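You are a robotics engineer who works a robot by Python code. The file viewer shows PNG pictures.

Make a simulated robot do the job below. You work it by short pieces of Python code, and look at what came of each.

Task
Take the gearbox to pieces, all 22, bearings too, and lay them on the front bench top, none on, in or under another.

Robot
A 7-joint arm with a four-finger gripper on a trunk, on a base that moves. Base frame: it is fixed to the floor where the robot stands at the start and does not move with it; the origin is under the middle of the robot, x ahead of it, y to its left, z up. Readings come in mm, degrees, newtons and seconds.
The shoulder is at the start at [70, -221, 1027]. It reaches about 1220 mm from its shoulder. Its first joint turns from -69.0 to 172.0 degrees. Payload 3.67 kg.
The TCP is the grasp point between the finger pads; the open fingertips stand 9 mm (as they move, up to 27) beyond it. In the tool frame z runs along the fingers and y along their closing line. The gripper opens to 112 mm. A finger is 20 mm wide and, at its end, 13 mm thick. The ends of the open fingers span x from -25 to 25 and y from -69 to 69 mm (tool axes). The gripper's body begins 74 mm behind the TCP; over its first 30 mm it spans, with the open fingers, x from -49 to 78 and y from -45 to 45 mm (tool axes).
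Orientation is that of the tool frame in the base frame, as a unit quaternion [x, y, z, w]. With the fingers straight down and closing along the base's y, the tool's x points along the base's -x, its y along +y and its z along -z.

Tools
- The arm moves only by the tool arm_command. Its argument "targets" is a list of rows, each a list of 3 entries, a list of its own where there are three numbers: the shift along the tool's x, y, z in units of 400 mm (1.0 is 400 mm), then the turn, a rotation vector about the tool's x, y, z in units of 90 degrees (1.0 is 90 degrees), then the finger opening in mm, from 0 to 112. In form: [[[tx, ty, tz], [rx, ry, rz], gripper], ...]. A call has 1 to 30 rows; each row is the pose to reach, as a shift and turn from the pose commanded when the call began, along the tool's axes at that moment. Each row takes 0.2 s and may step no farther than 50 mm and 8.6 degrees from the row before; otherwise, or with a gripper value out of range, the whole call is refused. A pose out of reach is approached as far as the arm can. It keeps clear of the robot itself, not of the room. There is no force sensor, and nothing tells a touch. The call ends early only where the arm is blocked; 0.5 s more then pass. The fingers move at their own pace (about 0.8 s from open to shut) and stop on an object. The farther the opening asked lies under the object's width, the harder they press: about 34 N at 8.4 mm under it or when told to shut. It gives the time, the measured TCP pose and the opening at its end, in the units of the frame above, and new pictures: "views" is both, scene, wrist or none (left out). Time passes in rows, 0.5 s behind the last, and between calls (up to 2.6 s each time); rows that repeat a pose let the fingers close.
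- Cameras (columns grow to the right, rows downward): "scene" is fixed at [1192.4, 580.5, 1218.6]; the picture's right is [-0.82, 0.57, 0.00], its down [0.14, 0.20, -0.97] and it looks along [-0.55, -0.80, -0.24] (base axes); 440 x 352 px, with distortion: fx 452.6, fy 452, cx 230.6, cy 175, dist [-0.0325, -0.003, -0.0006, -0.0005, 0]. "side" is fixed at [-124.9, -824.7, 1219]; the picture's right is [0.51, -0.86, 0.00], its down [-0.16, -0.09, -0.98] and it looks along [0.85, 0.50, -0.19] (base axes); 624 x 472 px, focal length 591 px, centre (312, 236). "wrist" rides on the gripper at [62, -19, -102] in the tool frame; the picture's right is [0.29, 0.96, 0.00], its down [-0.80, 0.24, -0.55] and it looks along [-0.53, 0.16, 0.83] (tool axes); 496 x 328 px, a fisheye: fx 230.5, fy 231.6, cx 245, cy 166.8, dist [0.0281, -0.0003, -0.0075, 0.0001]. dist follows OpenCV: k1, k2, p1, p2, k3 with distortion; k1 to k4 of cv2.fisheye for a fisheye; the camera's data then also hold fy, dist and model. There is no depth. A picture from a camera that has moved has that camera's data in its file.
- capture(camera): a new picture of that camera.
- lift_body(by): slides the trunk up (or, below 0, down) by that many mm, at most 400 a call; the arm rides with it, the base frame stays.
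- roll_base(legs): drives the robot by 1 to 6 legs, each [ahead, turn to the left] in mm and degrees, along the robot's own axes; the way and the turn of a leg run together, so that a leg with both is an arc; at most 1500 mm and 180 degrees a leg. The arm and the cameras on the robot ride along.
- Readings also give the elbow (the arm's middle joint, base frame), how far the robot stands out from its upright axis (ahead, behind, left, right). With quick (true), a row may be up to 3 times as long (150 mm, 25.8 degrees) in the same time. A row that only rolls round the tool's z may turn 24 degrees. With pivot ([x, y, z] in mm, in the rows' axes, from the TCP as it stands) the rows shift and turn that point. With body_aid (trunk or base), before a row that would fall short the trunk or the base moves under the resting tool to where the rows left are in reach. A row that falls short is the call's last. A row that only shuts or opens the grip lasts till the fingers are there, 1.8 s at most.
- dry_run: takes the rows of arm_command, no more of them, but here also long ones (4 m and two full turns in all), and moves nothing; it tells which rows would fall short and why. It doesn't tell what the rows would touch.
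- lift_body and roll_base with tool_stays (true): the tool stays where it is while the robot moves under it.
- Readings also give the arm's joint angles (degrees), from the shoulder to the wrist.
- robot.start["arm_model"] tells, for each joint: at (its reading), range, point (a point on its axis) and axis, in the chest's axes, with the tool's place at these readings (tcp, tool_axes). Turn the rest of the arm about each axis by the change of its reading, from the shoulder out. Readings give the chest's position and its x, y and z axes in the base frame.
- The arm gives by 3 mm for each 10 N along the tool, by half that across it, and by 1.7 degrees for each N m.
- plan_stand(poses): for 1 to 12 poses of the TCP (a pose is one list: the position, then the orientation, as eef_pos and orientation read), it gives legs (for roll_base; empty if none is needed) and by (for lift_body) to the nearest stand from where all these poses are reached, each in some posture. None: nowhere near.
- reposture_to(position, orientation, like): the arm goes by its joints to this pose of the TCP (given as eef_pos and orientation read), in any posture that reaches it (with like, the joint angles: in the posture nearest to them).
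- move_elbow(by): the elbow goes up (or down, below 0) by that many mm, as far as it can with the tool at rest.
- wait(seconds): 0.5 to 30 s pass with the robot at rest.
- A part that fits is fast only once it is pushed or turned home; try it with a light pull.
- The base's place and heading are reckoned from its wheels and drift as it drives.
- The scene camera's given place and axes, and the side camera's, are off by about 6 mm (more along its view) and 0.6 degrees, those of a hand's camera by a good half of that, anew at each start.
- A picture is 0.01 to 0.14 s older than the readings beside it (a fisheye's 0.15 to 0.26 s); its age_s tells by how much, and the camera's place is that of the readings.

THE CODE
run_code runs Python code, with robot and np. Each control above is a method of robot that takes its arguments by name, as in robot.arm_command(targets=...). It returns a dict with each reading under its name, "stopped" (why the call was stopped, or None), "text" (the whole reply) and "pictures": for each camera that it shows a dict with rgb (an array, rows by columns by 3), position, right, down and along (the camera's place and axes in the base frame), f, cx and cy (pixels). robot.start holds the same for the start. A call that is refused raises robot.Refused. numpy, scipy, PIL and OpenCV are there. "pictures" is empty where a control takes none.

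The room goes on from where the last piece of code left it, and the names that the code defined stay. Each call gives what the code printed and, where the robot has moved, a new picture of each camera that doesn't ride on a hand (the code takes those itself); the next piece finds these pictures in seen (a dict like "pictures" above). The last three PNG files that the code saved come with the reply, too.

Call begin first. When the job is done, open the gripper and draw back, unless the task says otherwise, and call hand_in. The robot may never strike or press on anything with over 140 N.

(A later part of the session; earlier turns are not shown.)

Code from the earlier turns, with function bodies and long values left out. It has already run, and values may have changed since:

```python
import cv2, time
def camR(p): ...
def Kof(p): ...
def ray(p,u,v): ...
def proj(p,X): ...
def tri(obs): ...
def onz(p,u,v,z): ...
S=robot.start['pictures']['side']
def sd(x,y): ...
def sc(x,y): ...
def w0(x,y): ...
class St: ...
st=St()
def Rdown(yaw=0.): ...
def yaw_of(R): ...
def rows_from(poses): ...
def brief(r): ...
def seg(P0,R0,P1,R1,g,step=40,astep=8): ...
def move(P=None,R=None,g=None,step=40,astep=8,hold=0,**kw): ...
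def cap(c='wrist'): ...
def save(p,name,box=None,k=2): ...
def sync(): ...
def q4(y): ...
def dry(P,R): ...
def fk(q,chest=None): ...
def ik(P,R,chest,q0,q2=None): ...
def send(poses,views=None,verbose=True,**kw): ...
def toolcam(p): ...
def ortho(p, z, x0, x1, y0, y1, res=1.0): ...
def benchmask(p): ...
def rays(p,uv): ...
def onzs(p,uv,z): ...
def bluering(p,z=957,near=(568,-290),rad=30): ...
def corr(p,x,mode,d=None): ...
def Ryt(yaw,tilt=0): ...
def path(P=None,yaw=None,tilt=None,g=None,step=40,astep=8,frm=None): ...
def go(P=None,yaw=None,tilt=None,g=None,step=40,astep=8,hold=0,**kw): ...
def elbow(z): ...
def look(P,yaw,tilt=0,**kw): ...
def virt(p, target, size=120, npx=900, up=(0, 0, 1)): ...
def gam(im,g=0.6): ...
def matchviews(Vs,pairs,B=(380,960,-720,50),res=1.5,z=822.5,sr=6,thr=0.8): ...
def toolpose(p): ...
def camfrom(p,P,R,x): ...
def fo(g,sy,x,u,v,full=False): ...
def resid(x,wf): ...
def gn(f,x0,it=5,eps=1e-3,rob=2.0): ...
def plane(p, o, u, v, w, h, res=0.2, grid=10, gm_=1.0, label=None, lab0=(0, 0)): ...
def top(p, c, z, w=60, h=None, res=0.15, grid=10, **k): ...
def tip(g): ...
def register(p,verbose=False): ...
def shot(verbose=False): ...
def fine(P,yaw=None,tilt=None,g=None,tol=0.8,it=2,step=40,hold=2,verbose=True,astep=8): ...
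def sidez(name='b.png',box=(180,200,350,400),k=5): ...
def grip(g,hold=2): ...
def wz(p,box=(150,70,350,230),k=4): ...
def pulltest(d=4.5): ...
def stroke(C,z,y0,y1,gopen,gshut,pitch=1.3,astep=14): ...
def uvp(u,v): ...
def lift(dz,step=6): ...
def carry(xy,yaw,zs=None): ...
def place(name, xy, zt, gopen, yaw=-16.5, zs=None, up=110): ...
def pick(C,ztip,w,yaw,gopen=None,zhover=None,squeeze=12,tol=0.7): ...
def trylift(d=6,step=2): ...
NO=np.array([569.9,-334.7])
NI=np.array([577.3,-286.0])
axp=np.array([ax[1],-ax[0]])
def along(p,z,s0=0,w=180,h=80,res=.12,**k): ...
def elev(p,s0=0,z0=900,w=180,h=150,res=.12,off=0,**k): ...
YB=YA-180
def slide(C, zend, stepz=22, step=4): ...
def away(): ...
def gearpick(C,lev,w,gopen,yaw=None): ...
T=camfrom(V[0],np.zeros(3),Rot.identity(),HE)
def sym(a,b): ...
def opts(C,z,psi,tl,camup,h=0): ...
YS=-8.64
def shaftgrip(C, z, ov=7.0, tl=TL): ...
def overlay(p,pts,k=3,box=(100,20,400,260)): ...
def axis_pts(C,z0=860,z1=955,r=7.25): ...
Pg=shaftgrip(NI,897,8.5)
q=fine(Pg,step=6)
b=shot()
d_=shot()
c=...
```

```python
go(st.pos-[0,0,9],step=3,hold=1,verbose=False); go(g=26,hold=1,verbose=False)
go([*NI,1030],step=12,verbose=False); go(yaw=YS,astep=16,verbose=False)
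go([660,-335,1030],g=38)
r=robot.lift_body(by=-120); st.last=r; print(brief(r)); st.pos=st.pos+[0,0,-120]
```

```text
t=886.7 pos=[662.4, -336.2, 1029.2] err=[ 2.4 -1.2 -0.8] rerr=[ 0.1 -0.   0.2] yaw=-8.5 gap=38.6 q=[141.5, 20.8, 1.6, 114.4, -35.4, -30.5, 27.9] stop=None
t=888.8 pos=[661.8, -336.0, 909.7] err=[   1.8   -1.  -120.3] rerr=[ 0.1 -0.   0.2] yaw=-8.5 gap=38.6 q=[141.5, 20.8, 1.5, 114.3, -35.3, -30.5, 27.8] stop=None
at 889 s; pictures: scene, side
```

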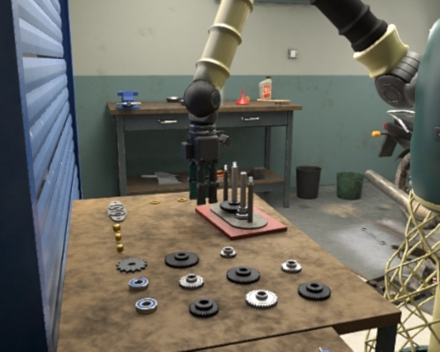

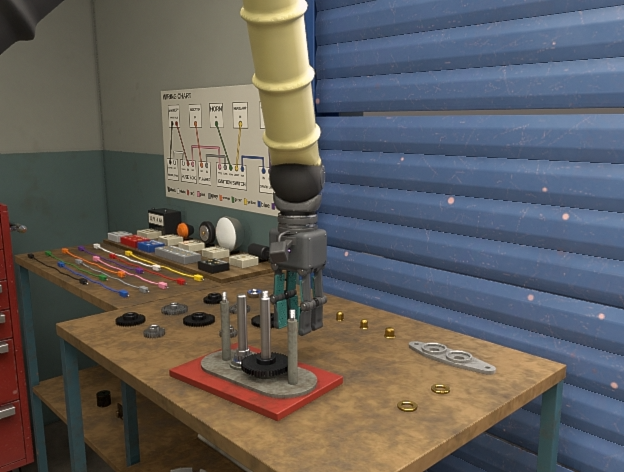

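```python
go([662,-336,1030],step=25,verbose=False)
for uv in [(180,116),(200,114)]:
    o,d=ray(T,*uv); print(o+d*(26.6-o[0])/d[0])
def cornerpose(C,z,L,tl,g):
    return np.array([*(C+axp*L),z])-Ryt(YS,tl).apply([-24.7,0,tip(g)])
Pc=cornerpose(NO,861.3,2.5,-30,29.4); print(Pc)
fine([Pc[0],Pc[1],1020],YS,-30,it=1)
q=fine(Pc+[0,0,70],step=10)
q2=fine(Pc+[0,0,20],step=8); print(st.last['joint angles'])
def ring(C,r,z,n=24): return [[C[0]+r*np.cos(a),C[1]+r*np.sin(a),z] for a in np.linspace(0,2*np.pi,n,endpoint=False)]
save(np.hstack([overlay(z_,ring(NO,14.7,867.6)+ring(NO,38.3,860.5,36)+ring(NO,5,970,12),2.6,(100,0,400,290)) for z_ in (q,q2)]),'a.png',k=1)
```

```text
[ 26.6  -34.11 -31.79]
[ 26.6  -28.31 -26.25]
[ 564.29 -333.85  896.55]
  fine [ 2.11  0.35 -2.27] n 4 rot [0.05 0.03 0.23] gap 38.6
  fine [ 0.58 -0.68  0.08] n 3 rot [-0.03  0.06  0.23] gap 38.6
  fine [-1.28  0.13 -0.01] n 11 rot [-0.03  0.09  0.25] gap 38.6
  fine [ 0.03 -0.94 -0.54] n 8 rot [ 0.06 -0.07  0.25] gap 38.6
  fine [0.5  0.55 0.94] n 11 rot [ 0.04 -0.04  0.26] gap 38.6
  fine [0.45 1.23 1.07] n 8 rot [0.09 0.04 0.24] gap 38.0
  fine [ 0.58  0.75 -0.12] n 8 rot [ 0.07 -0.02  0.33] gap 38.3
[138.5, 25.8, 4.5, 112.1, -25.6, -59.7, 20.2]
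at 899 s; pictures: scene, side, a.png
```

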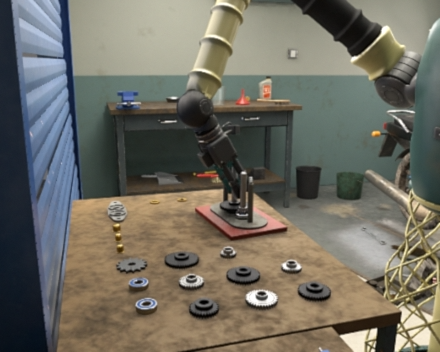

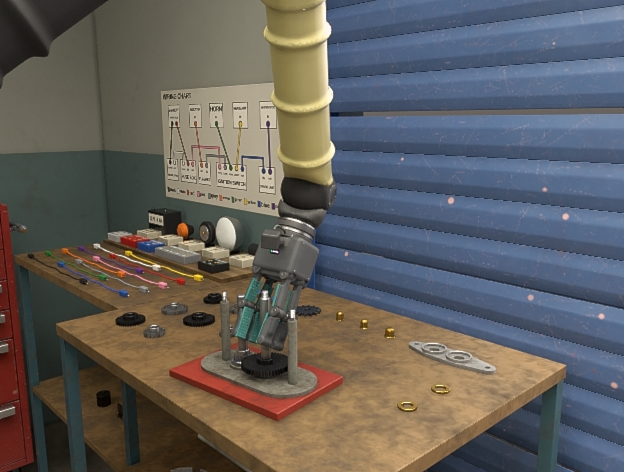

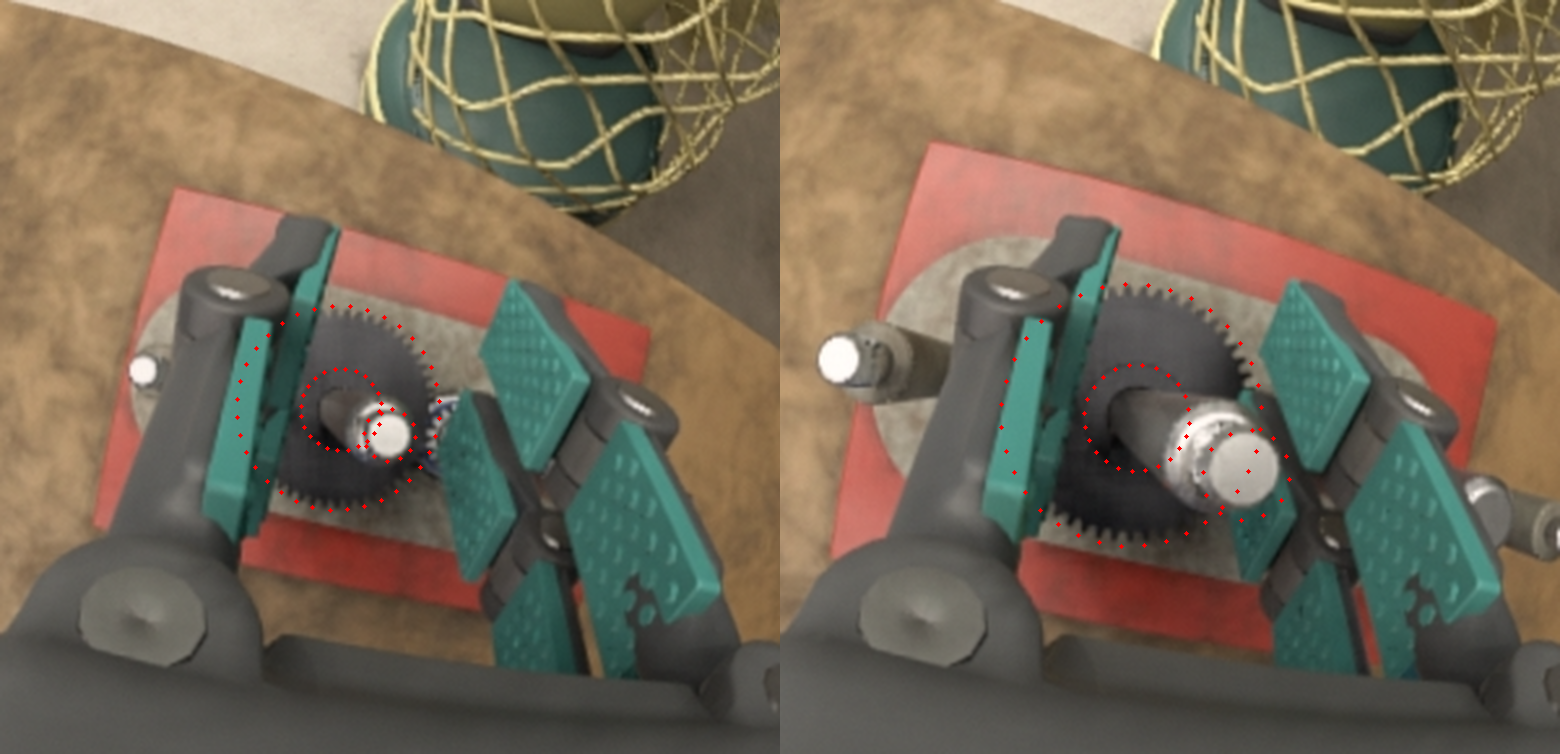

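```python
q=fine(Pc,step=4,tol=0.7); st.a=q
grip(17); b=shot(); print(b['P']-Pc); st.b=b
c=trylift(7,2); print((c['R']*st.b['R'].inv()).as_rotvec(degrees=True))
save(np.hstack([overlay(z_,ring(NO,38.3,860.5,36),2.,(100,0,400,290)) for z_ in (q,b,c)]),'a.png',k=1); sidez('b.png',box=(190,260,330,400),k=7)
```

```text
fine [ 0.78 -0.31 -0.35] n 5 rot [ 0.09 -0.    0.21] gap 38.3
  fine [ 0.82 -0.29 -0.11] n 5 rot [ 0.11 -0.    0.2 ] gap 38.3
  fine [-0.32 -0.63  0.88] n 5 rot [0.05 0.01 0.24] gap 38.3
t=903.2 pos=[563.4, -334.3, 896.8] err=[-0.9 -0.5  0.3] rerr=[0.  0.2 0.2] yaw=-8.4 gap=30.1 q=[136.6, 26.1, 4.7, 111.8, -26.4, -58.3, 20.5] stop=None
[ 0.32 -0.25  0.46]
lift 7 rise 6.9 [ 564.65 -334.22  903.86] gap 30.1
[ 0.05 -0.02  0.07]
at 905 s; pictures: scene, side, a.png, b.png
```

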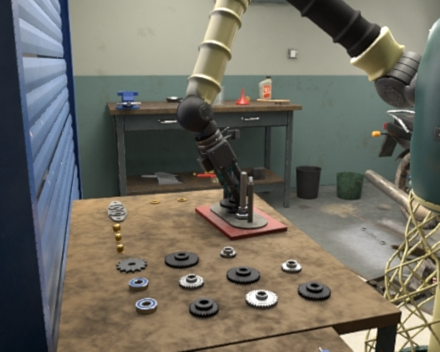

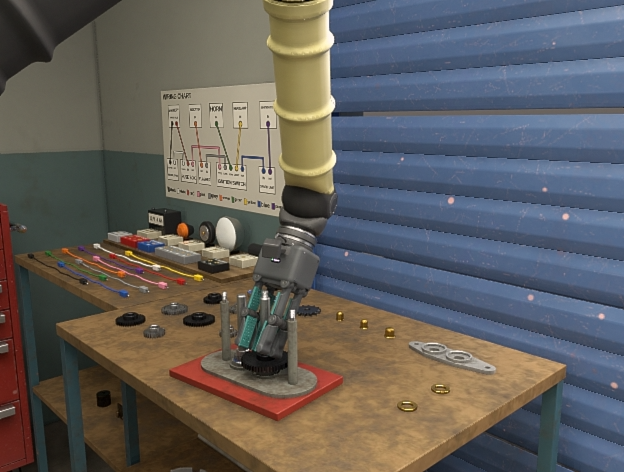

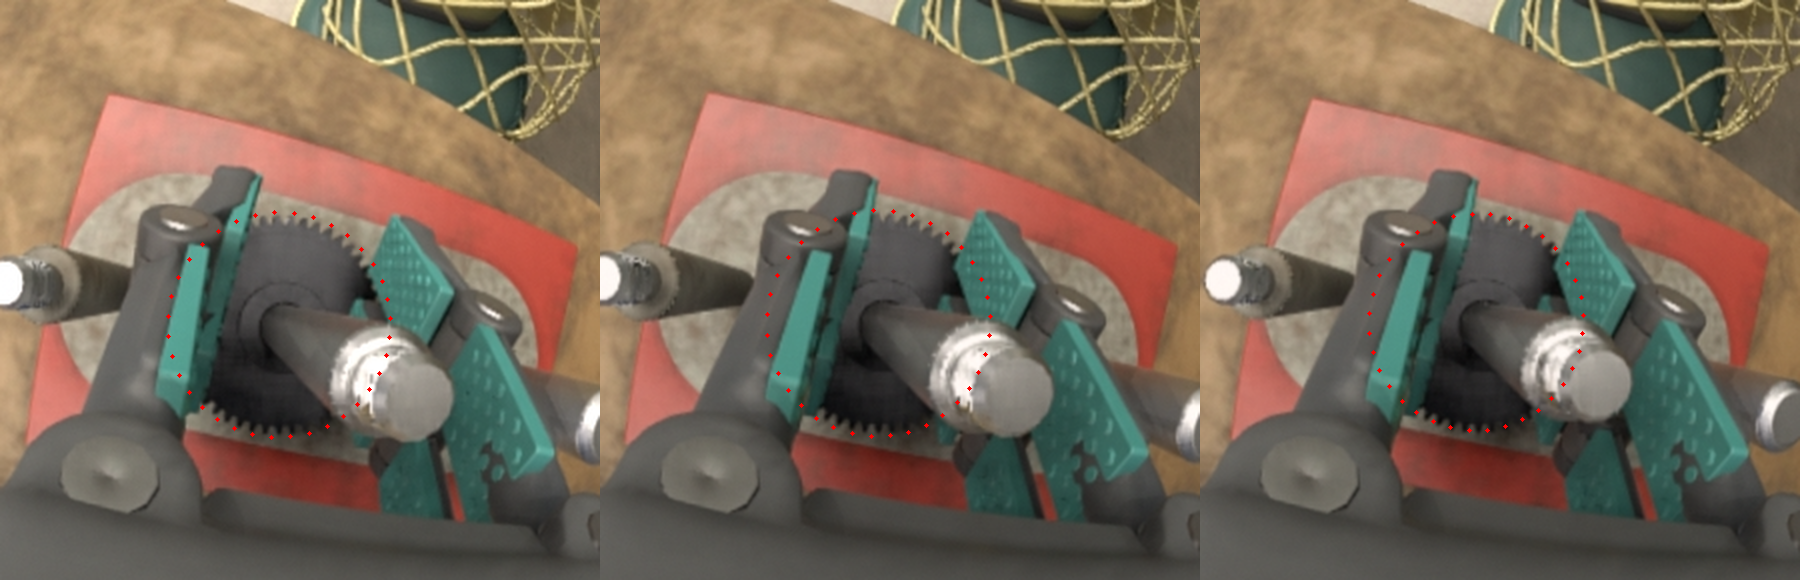

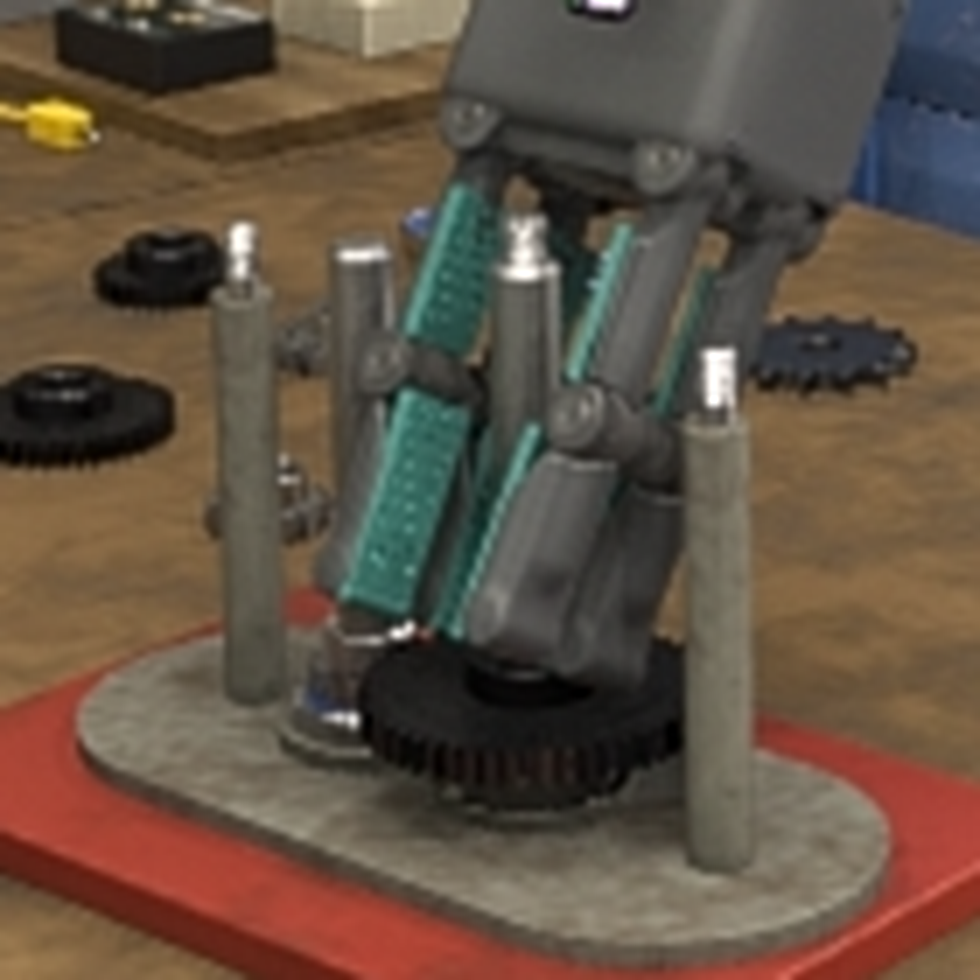

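```python
slide(Pc[:2],1026,stepz=21,step=3)
save(wz(st.p,(100,0,400,290),2.5),'a.png',k=1); sidez('b.png',box=(190,230,330,400),k=6)
```

```text
z 924.5 err [ 0.82  0.01 -1.49] gap 30.1 n 10
  z 945.5 err [ 0.54 -0.31 -1.32] gap 30.1 n 15
  z 966.5 err [ 0.54 -0.41 -1.69] gap 30.1 n 11
  z 987.5 err [ 0.78 -0.32 -0.9 ] gap 30.1 n 8
  z 1008.5 err [-1.03  1.28  0.34] gap 30.1 n 4
  z 1026.0 err [-1.23 -0.5   0.93] gap 30.1 n 3
at 916 s; pictures: scene, side, a.png, b.png
```

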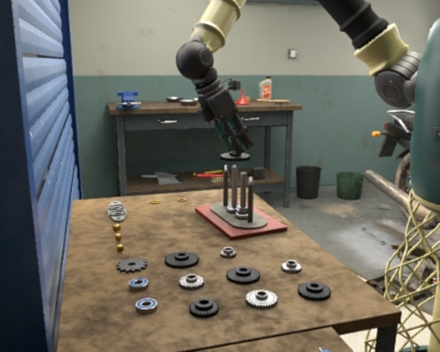

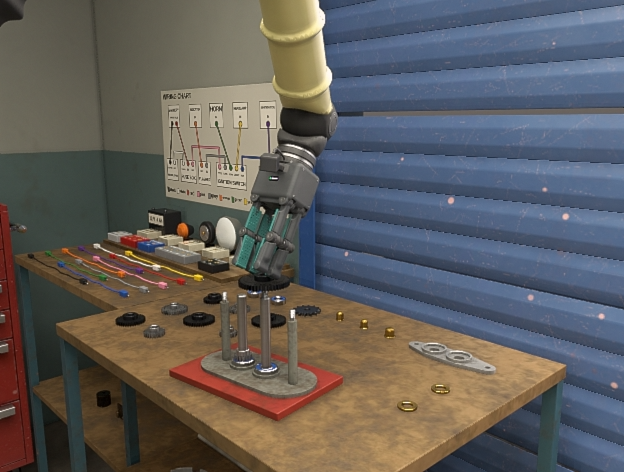

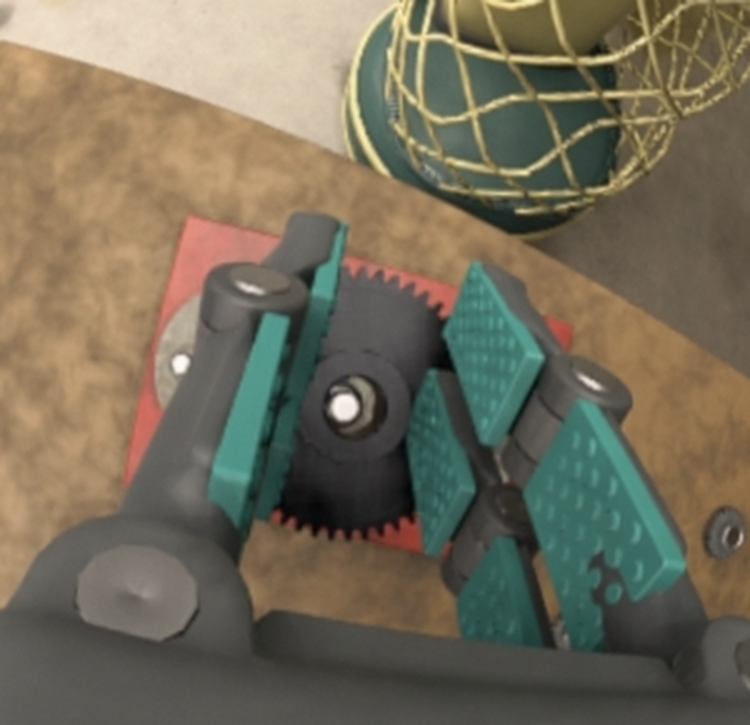

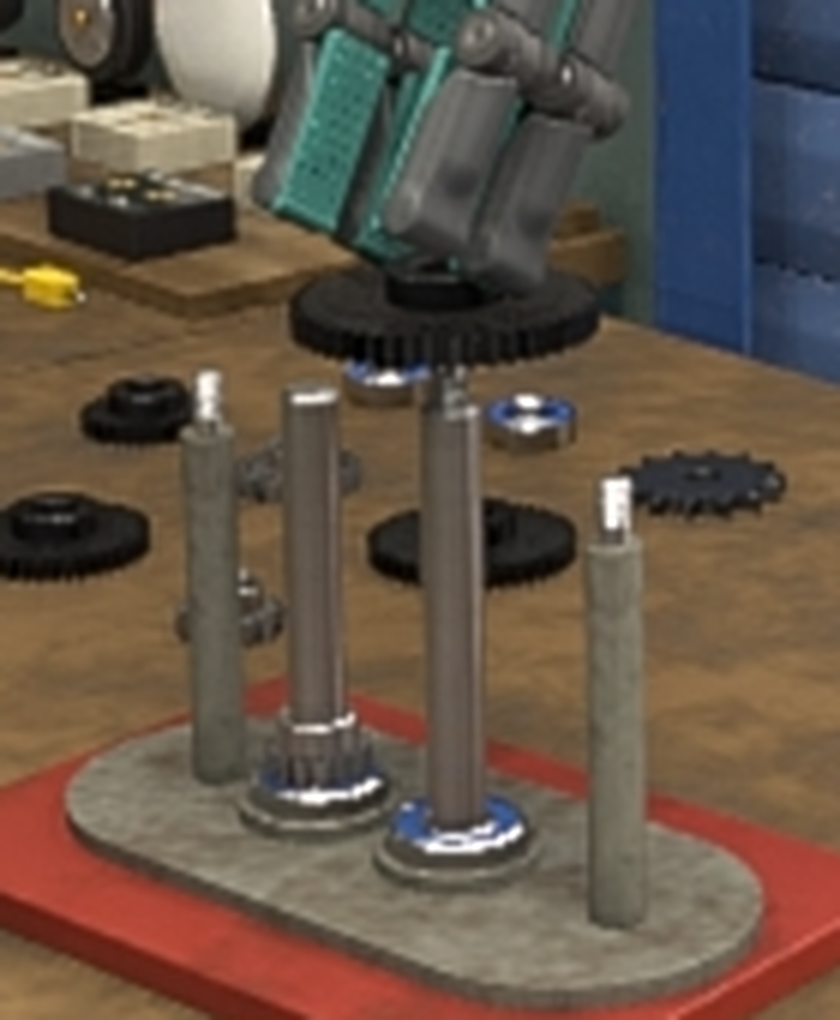

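```python
xy=uvp(487,105)-axp*5.6
go(st.pos+[0,0,10],step=5,verbose=False)
go([*xy,1030],step=15,verbose=False); go([*xy,905],step=15,verbose=False)
q=place('out5',xy,864.7,44,yaw=YS); save(q,'c.png',k=1.5)
go(st.pos+[0,0,60],YS,0,hold=1); print(st.last['elbow'])
```

```text
down: over touch height 1.9 gap 30.1 n 2
t=931.3 pos=[611.0, -118.2, 1033.8] err=[-0.5 -1.3 -0.2] rerr=[ 0.1 -0.2  0. ] yaw=-8.6 gap=44.0 q=[153.8, 5.3, 16.7, 121.1, -20.4, -36.4, 38.1] stop=None
[330.2, -258.0, 1620.0]
at 931 s; pictures: scene, side, c.png
```

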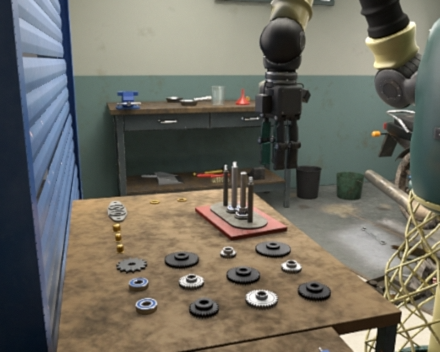

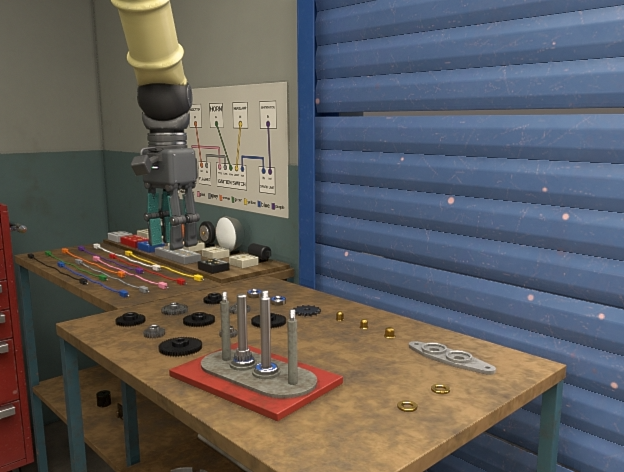

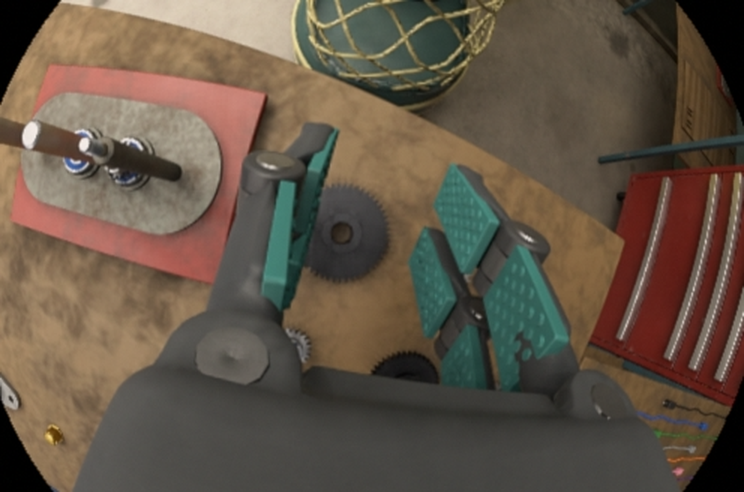

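```python
go([*NO,1035],g=26,verbose=False); go(yaw=YB,astep=16,verbose=False)
pick(NO,935,10.5,YB,gopen=26,zhover=1010,tol=0.6)
for k in range(3):
    c=trylift(2.5,1.5)
    if c['P'][2]-st.zg>2.5: break
save(np.hstack([wz(z_,(130,20,370,260),2.2) for z_ in (st.a,st.b,c)]),'a.png',k=1); sidez('b.png',box=(190,260,330,400),k=7)
```

```text
at [ 569.79 -335.13  961.16] err [-0.11 -0.43  0.02] n 60
closed gap 10.3 [ 569.97 -335.21  960.75]
lift 2.5 rise -0.1 [ 570.01 -335.17  960.67] gap 10.3
lift 2.5 rise -0.0 [ 570.06 -335.15  960.62] gap 10.3
lift 2.5 rise 0.4 [ 570.   -335.06  961.05] gap 10.3
at 945 s; pictures: scene, side, a.png, b.png
```

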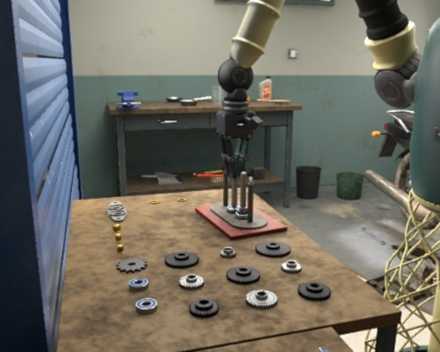

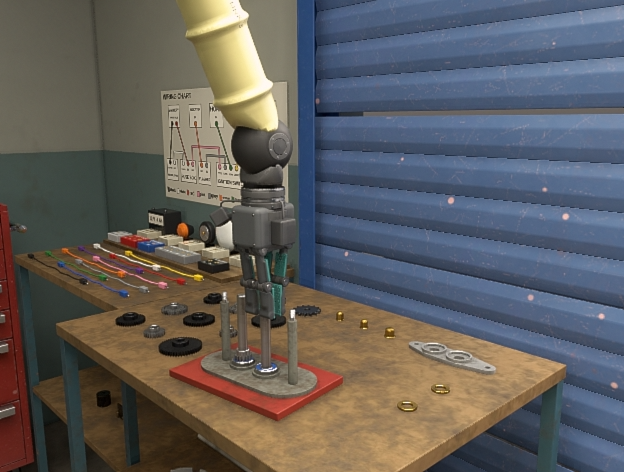

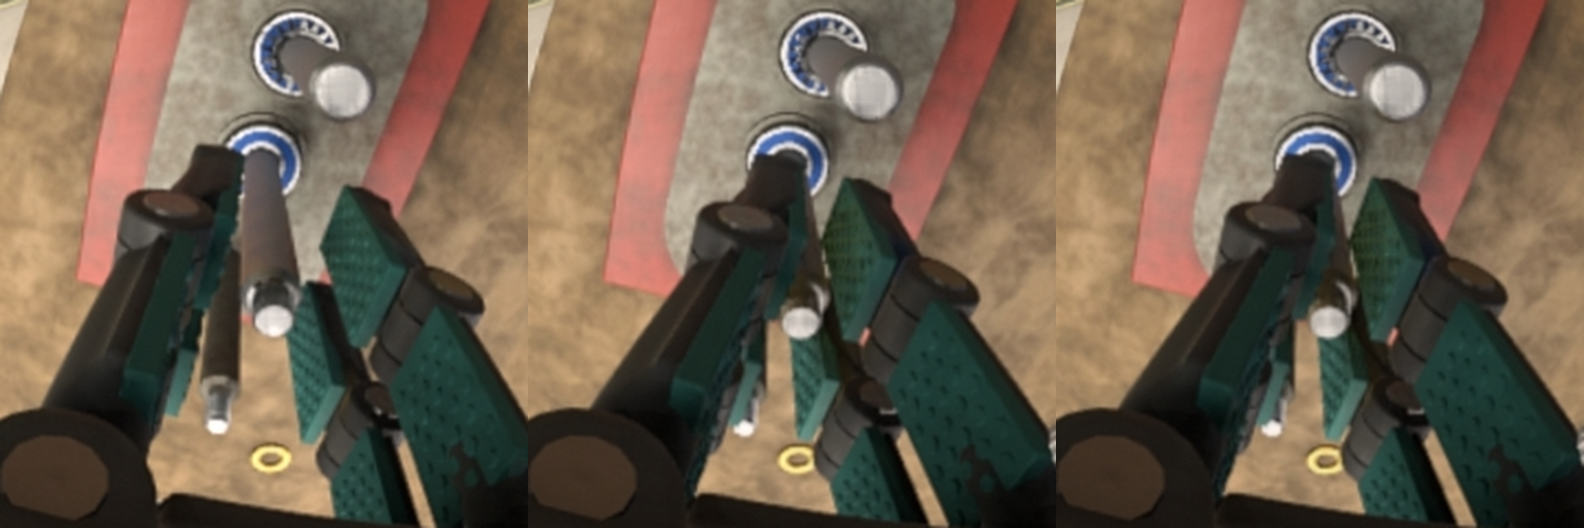

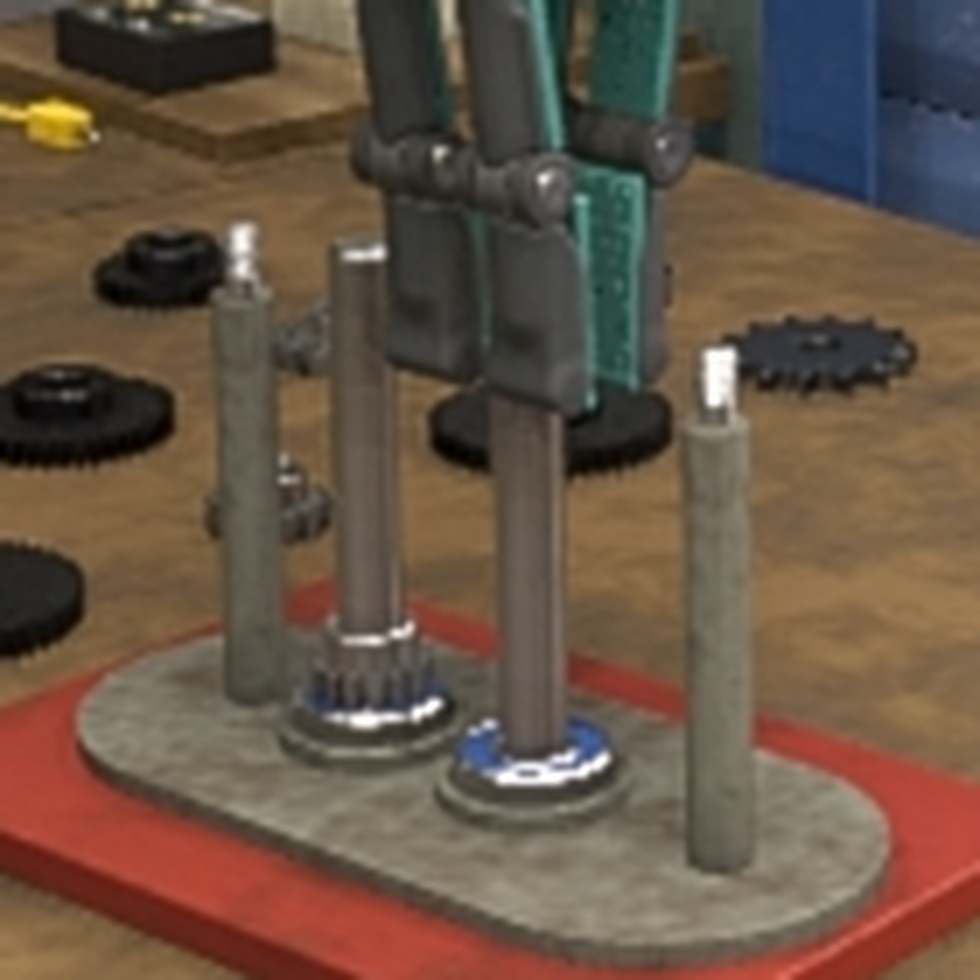

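```python
for k in range(5):
    c=trylift(2.0,1.0); print('   commanded over grip %.1f'%(st.pos[2]-st.zg))
    if c['P'][2]-st.zg>2.5: break
save(np.hstack([wz(z_,(130,20,370,260),2.2) for z_ in (st.b,c)]),'a.png',k=1); sidez('b.png',box=(190,260,330,400),k=7)
```

```text
lift 2.0 rise 0.1 [ 570.06 -335.47  961.15] gap 10.3
   commanded over grip 9.9
lift 2.0 rise 1.3 [ 569.69 -335.67  962.47] gap 10.3
   commanded over grip 11.9
lift 2.0 rise 2.3 [ 570.12 -335.43  964.81] gap 10.3
   commanded over grip 13.9
at 948 s; pictures: scene, side, a.png, b.png
```

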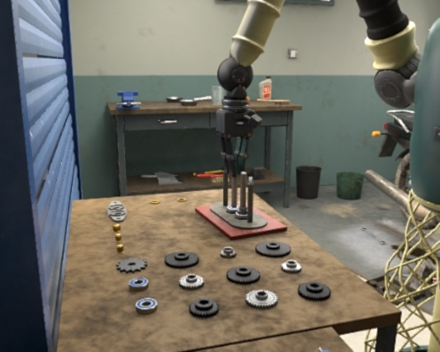

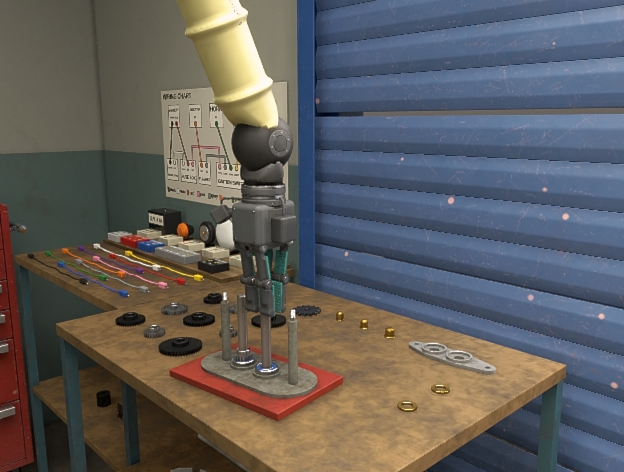

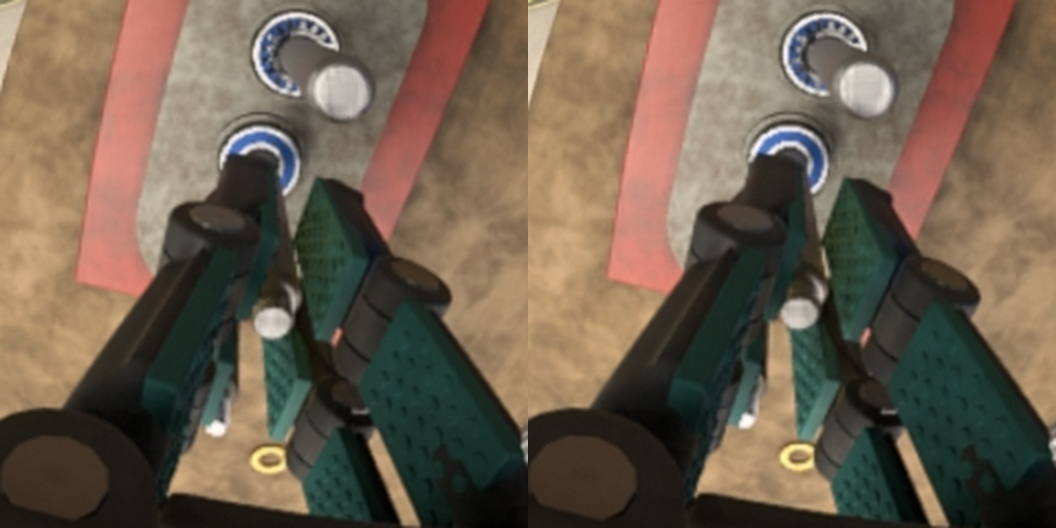

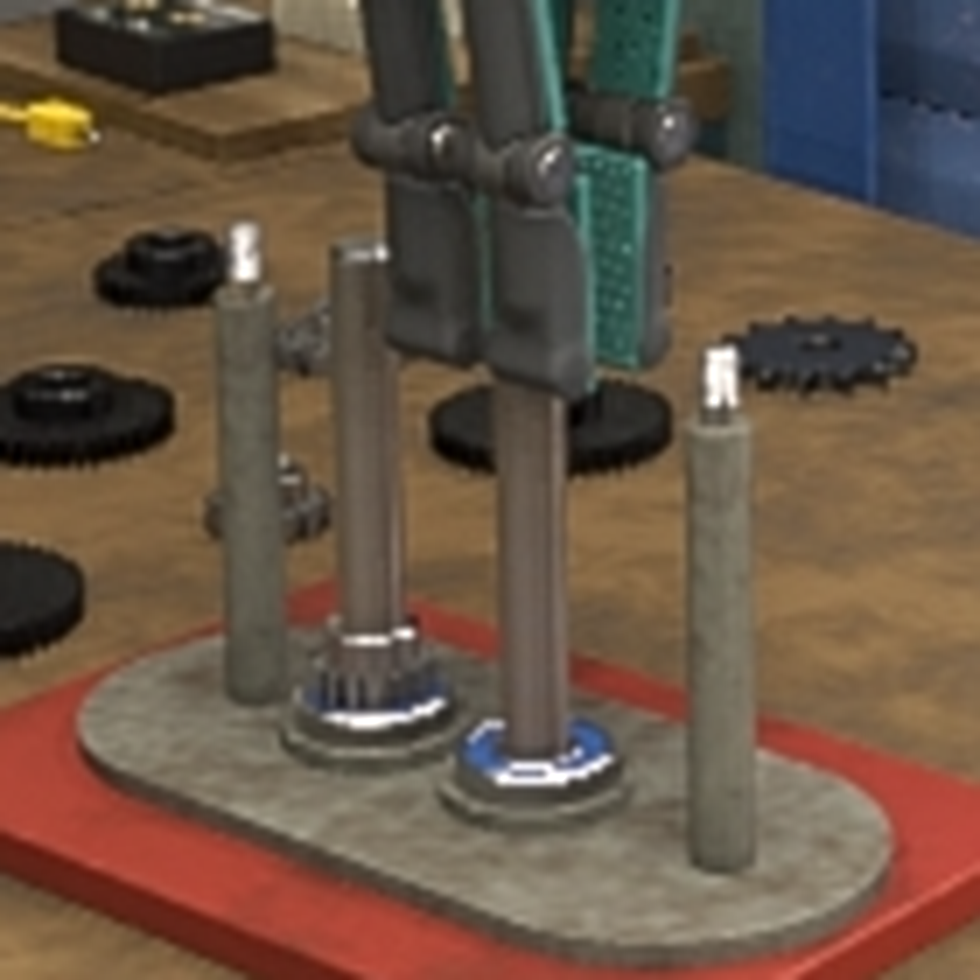

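```python
p=cap('side'); sc_=cap('scene')
def shift(a,b,box):
    A=cv2.cvtColor(a['rgb'],cv2.COLOR_RGB2GRAY).astype(np.float32);Bm=cv2.cvtColor(b['rgb'],cv2.COLOR_RGB2GRAY).astype(np.float32)
    x0,y0,x1,y1=box; W=np.array([[1,0,x0],[0,1,y0]],np.float32)
    cc,W=cv2.findTransformECC(A[y0:y1,x0:x1],Bm,W,cv2.MOTION_TRANSLATION,(3,100,1e-5),None,1); return np.round([W[0,2]-x0,W[1,2]-y0,cc],2)
for nme,bx in dict(redL=(164,362,184,384),redF=(268,405,290,425),redR=(334,370,350,390),baseR=(300,375,322,396),postA=(286,360,302,388),bench=(540,355,575,390)).items(): print(nme,shift(S,p,bx))
box=(160,290,350,425)
save(np.vstack([wz(S,box,5),wz(p,box,5)]),'a.png',k=1)
save(np.hstack([wz(z_,(225,130,285,190),9) for z_ in (st.b,c)]),'b.png',k=1)
print(brief(st.last))
```

```text
redL [0.22 0.15 1.  ]
redF [0.15 0.11 0.99]
redR [0.13 0.02 0.97]
baseR [0.24 0.08 0.97]
postA [1.74 0.58 0.76]
bench [-0.14 -0.08  0.99]
t=947.5 pos=[570.1, -335.6, 966.0] err=[ 0.2 -0.9 -8.6] rerr=[0.1 0.2 0.2] yaw=-98.4 gap=10.3 q=[151.4, 3.6, -12.7, 127.2, 7.1, -24.4, 79.0] stop=None
at 948 s; pictures: a.png, b.png
```

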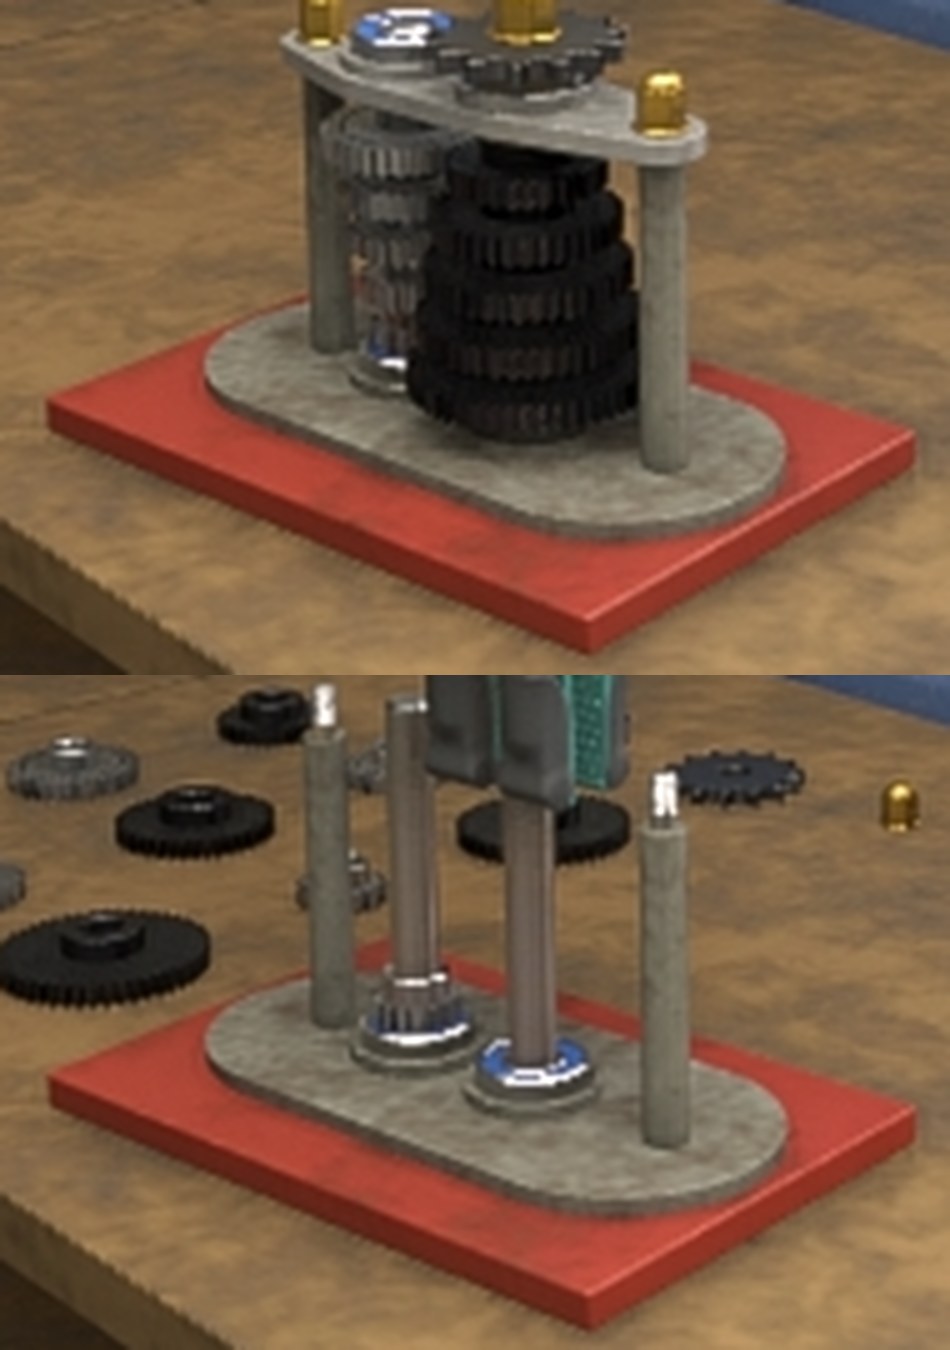

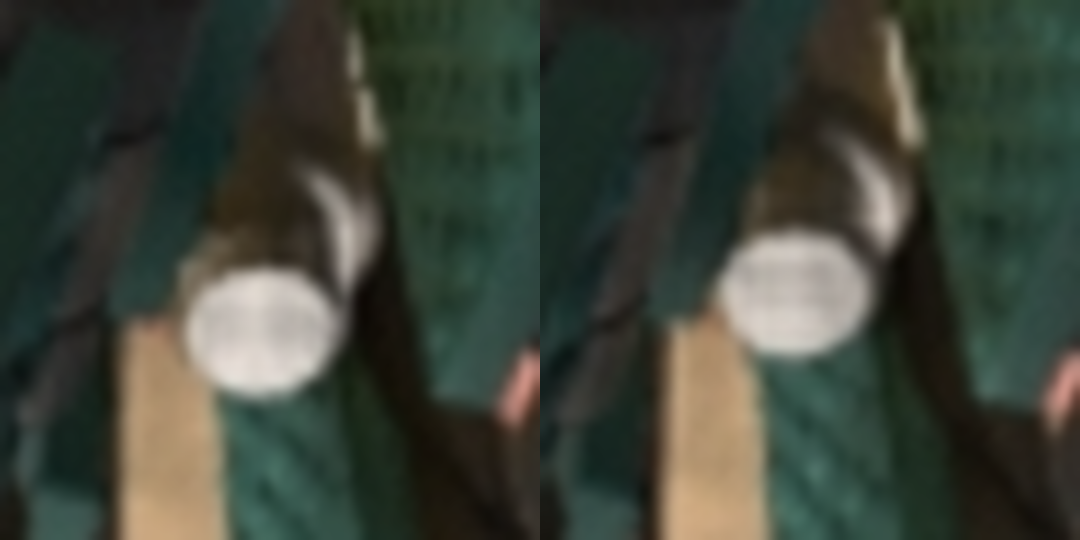

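```python
go(st.pos-[0,0,4],step=2,hold=1); a=shot(); print(a['P'])
L=[a]
for y in (YB+20,YB+45,YB+90):
    r=go(yaw=y,astep=5,hold=1); L.append(shot()); print(L[-1]['P'],round(yaw_of(L[-1]['R']),1))
save(np.hstack([wz(z_,(205,70,305,200),4) for z_ in L]),'a.png',k=1); p2=sidez('b.png',box=(190,260,330,400),k=7)
for nme,bx in dict(redL=(164,362,184,384),redF=(268,405,290,425),redR=(334,370,350,390),bench=(540,355,575,390)).items(): print(nme,shift(p,p2,bx))
```

```text
t=948.2 pos=[569.1, -335.6, 965.9] err=[-0.8 -0.9 -4.7] rerr=[0.  0.  0.2] yaw=-98.4 gap=10.3 q=[151.4, 3.6, -12.7, 127.1, 7.2, -24.3, 79.0] stop=None
[ 570.05 -335.57  965.58]
t=949.3 pos=[568.7, -335.2, 967.9] err=[-1.2 -0.5 -2.7] rerr=[ 0.1 -0.2 -0.4] yaw=-79.0 gap=10.6 q=[152.2, 6.4, -11.0, 127.3, -1.2, -24.1, 67.4] stop=None
[ 569.16 -335.09  967.55] -78.9
t=950.6 pos=[568.8, -336.6, 967.1] err=[-1.1 -1.9 -3.5] rerr=[-0.3 -0.3 -0.9] yaw=-54.5 gap=11.2 q=[153.1, 10.5, -8.6, 127.2, -13.5, -24.8, 54.1] stop=None
[ 569.31 -335.96  967.64] -54.4
t=952.9 pos=[569.7, -334.3, 970.5] err=[-0.2  0.4 -0.1] rerr=[-0.  -0.2  0. ] yaw=-8.6 gap=10.3 q=[154.3, 18.9, -4.0, 127.3, -33.2, -28.5, 26.4] stop=None
[ 569.88 -335.15  969.47] -9.2
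redL [-0.01 -0.06  1.  ]
redF [0.13 0.1  0.99]
redR [0.08 0.05 0.99]
bench [0.08 0.09 0.99]
at 953 s; pictures: scene, side, a.png, b.png
```

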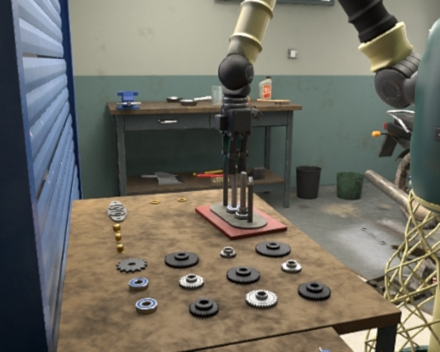

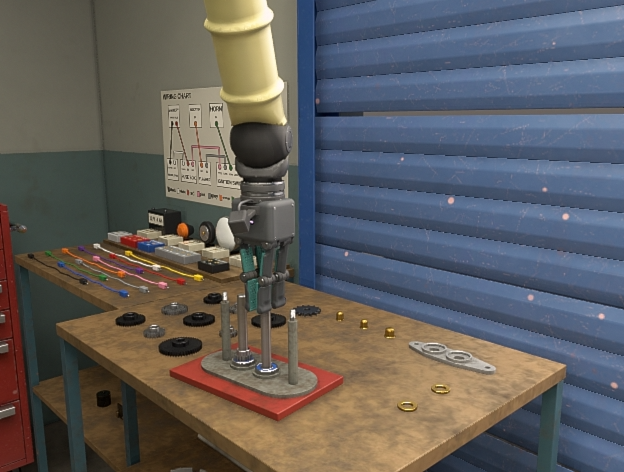

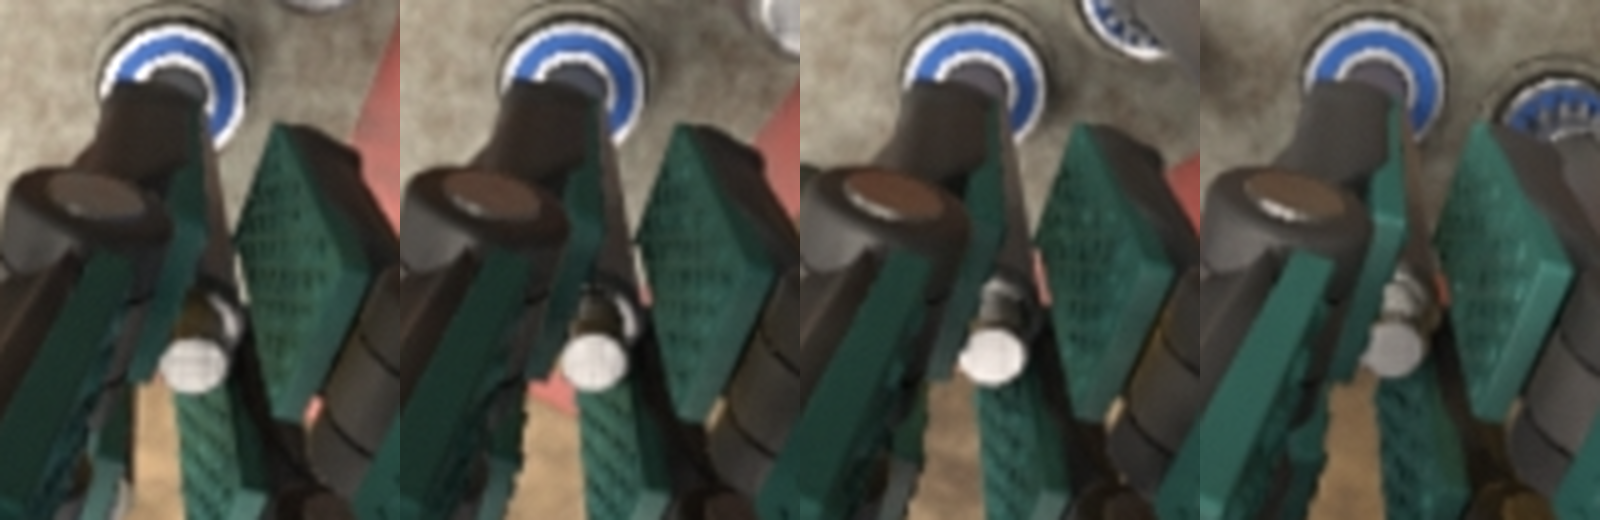

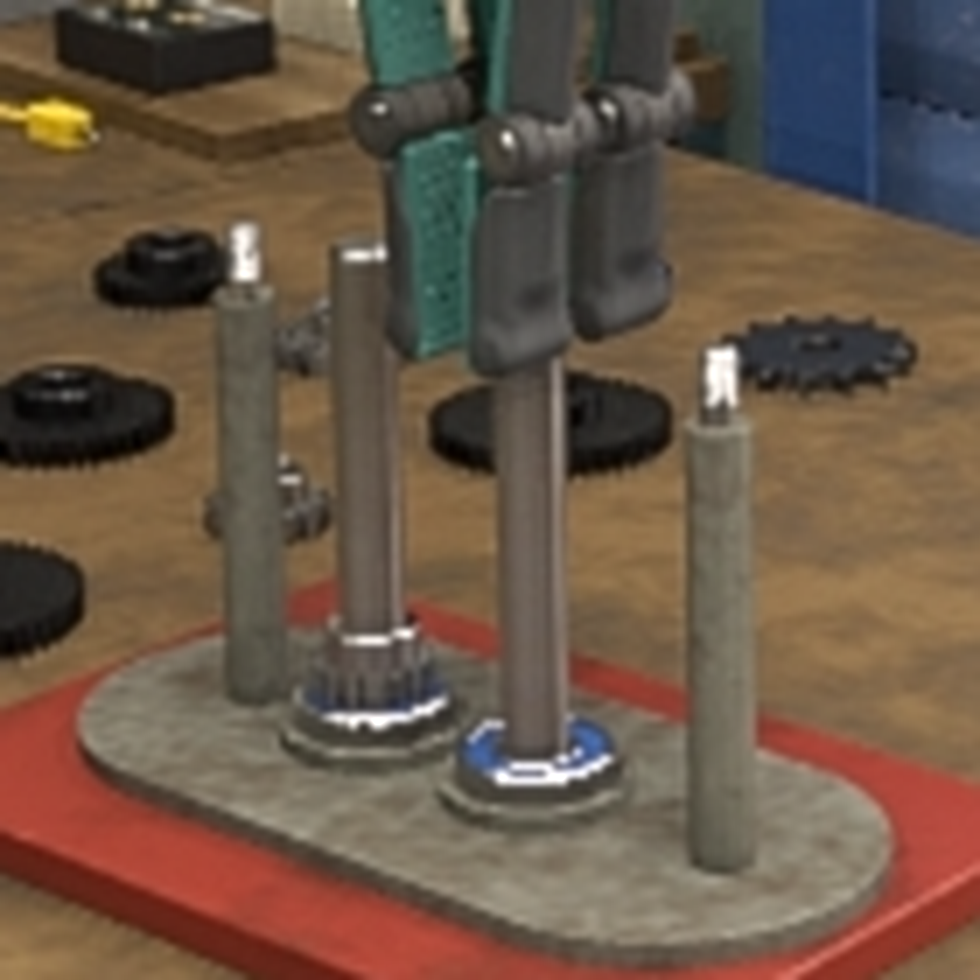

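```python
go(g=28,hold=1,verbose=False); go([*NO,1030],step=12,verbose=False)
go(g=80,verbose=False)
b1=fine([622,-305,1005],YS,it=0)
for C in (NO,NI):
    print(bluering(b1,850.5,C,22)[1:], C)
save(along(b1,850.5,res=.1,w=150,h=90,gm_=.7,s0=5),'a.png',k=1)
```

```text
fine [-0.59 -0.65 -1.22] n 97 rot [-0.09 -0.08  0.01] gap 80.0
(np.float64(12.64853373014462), array([ 569.94, -335.27,  850.5 ])) [ 569.9 -334.7]
(np.float64(14.339564958581482), array([ 578.21, -285.64,  850.5 ])) [ 577.3 -286. ]
at 959 s; pictures: scene, side, a.png
```

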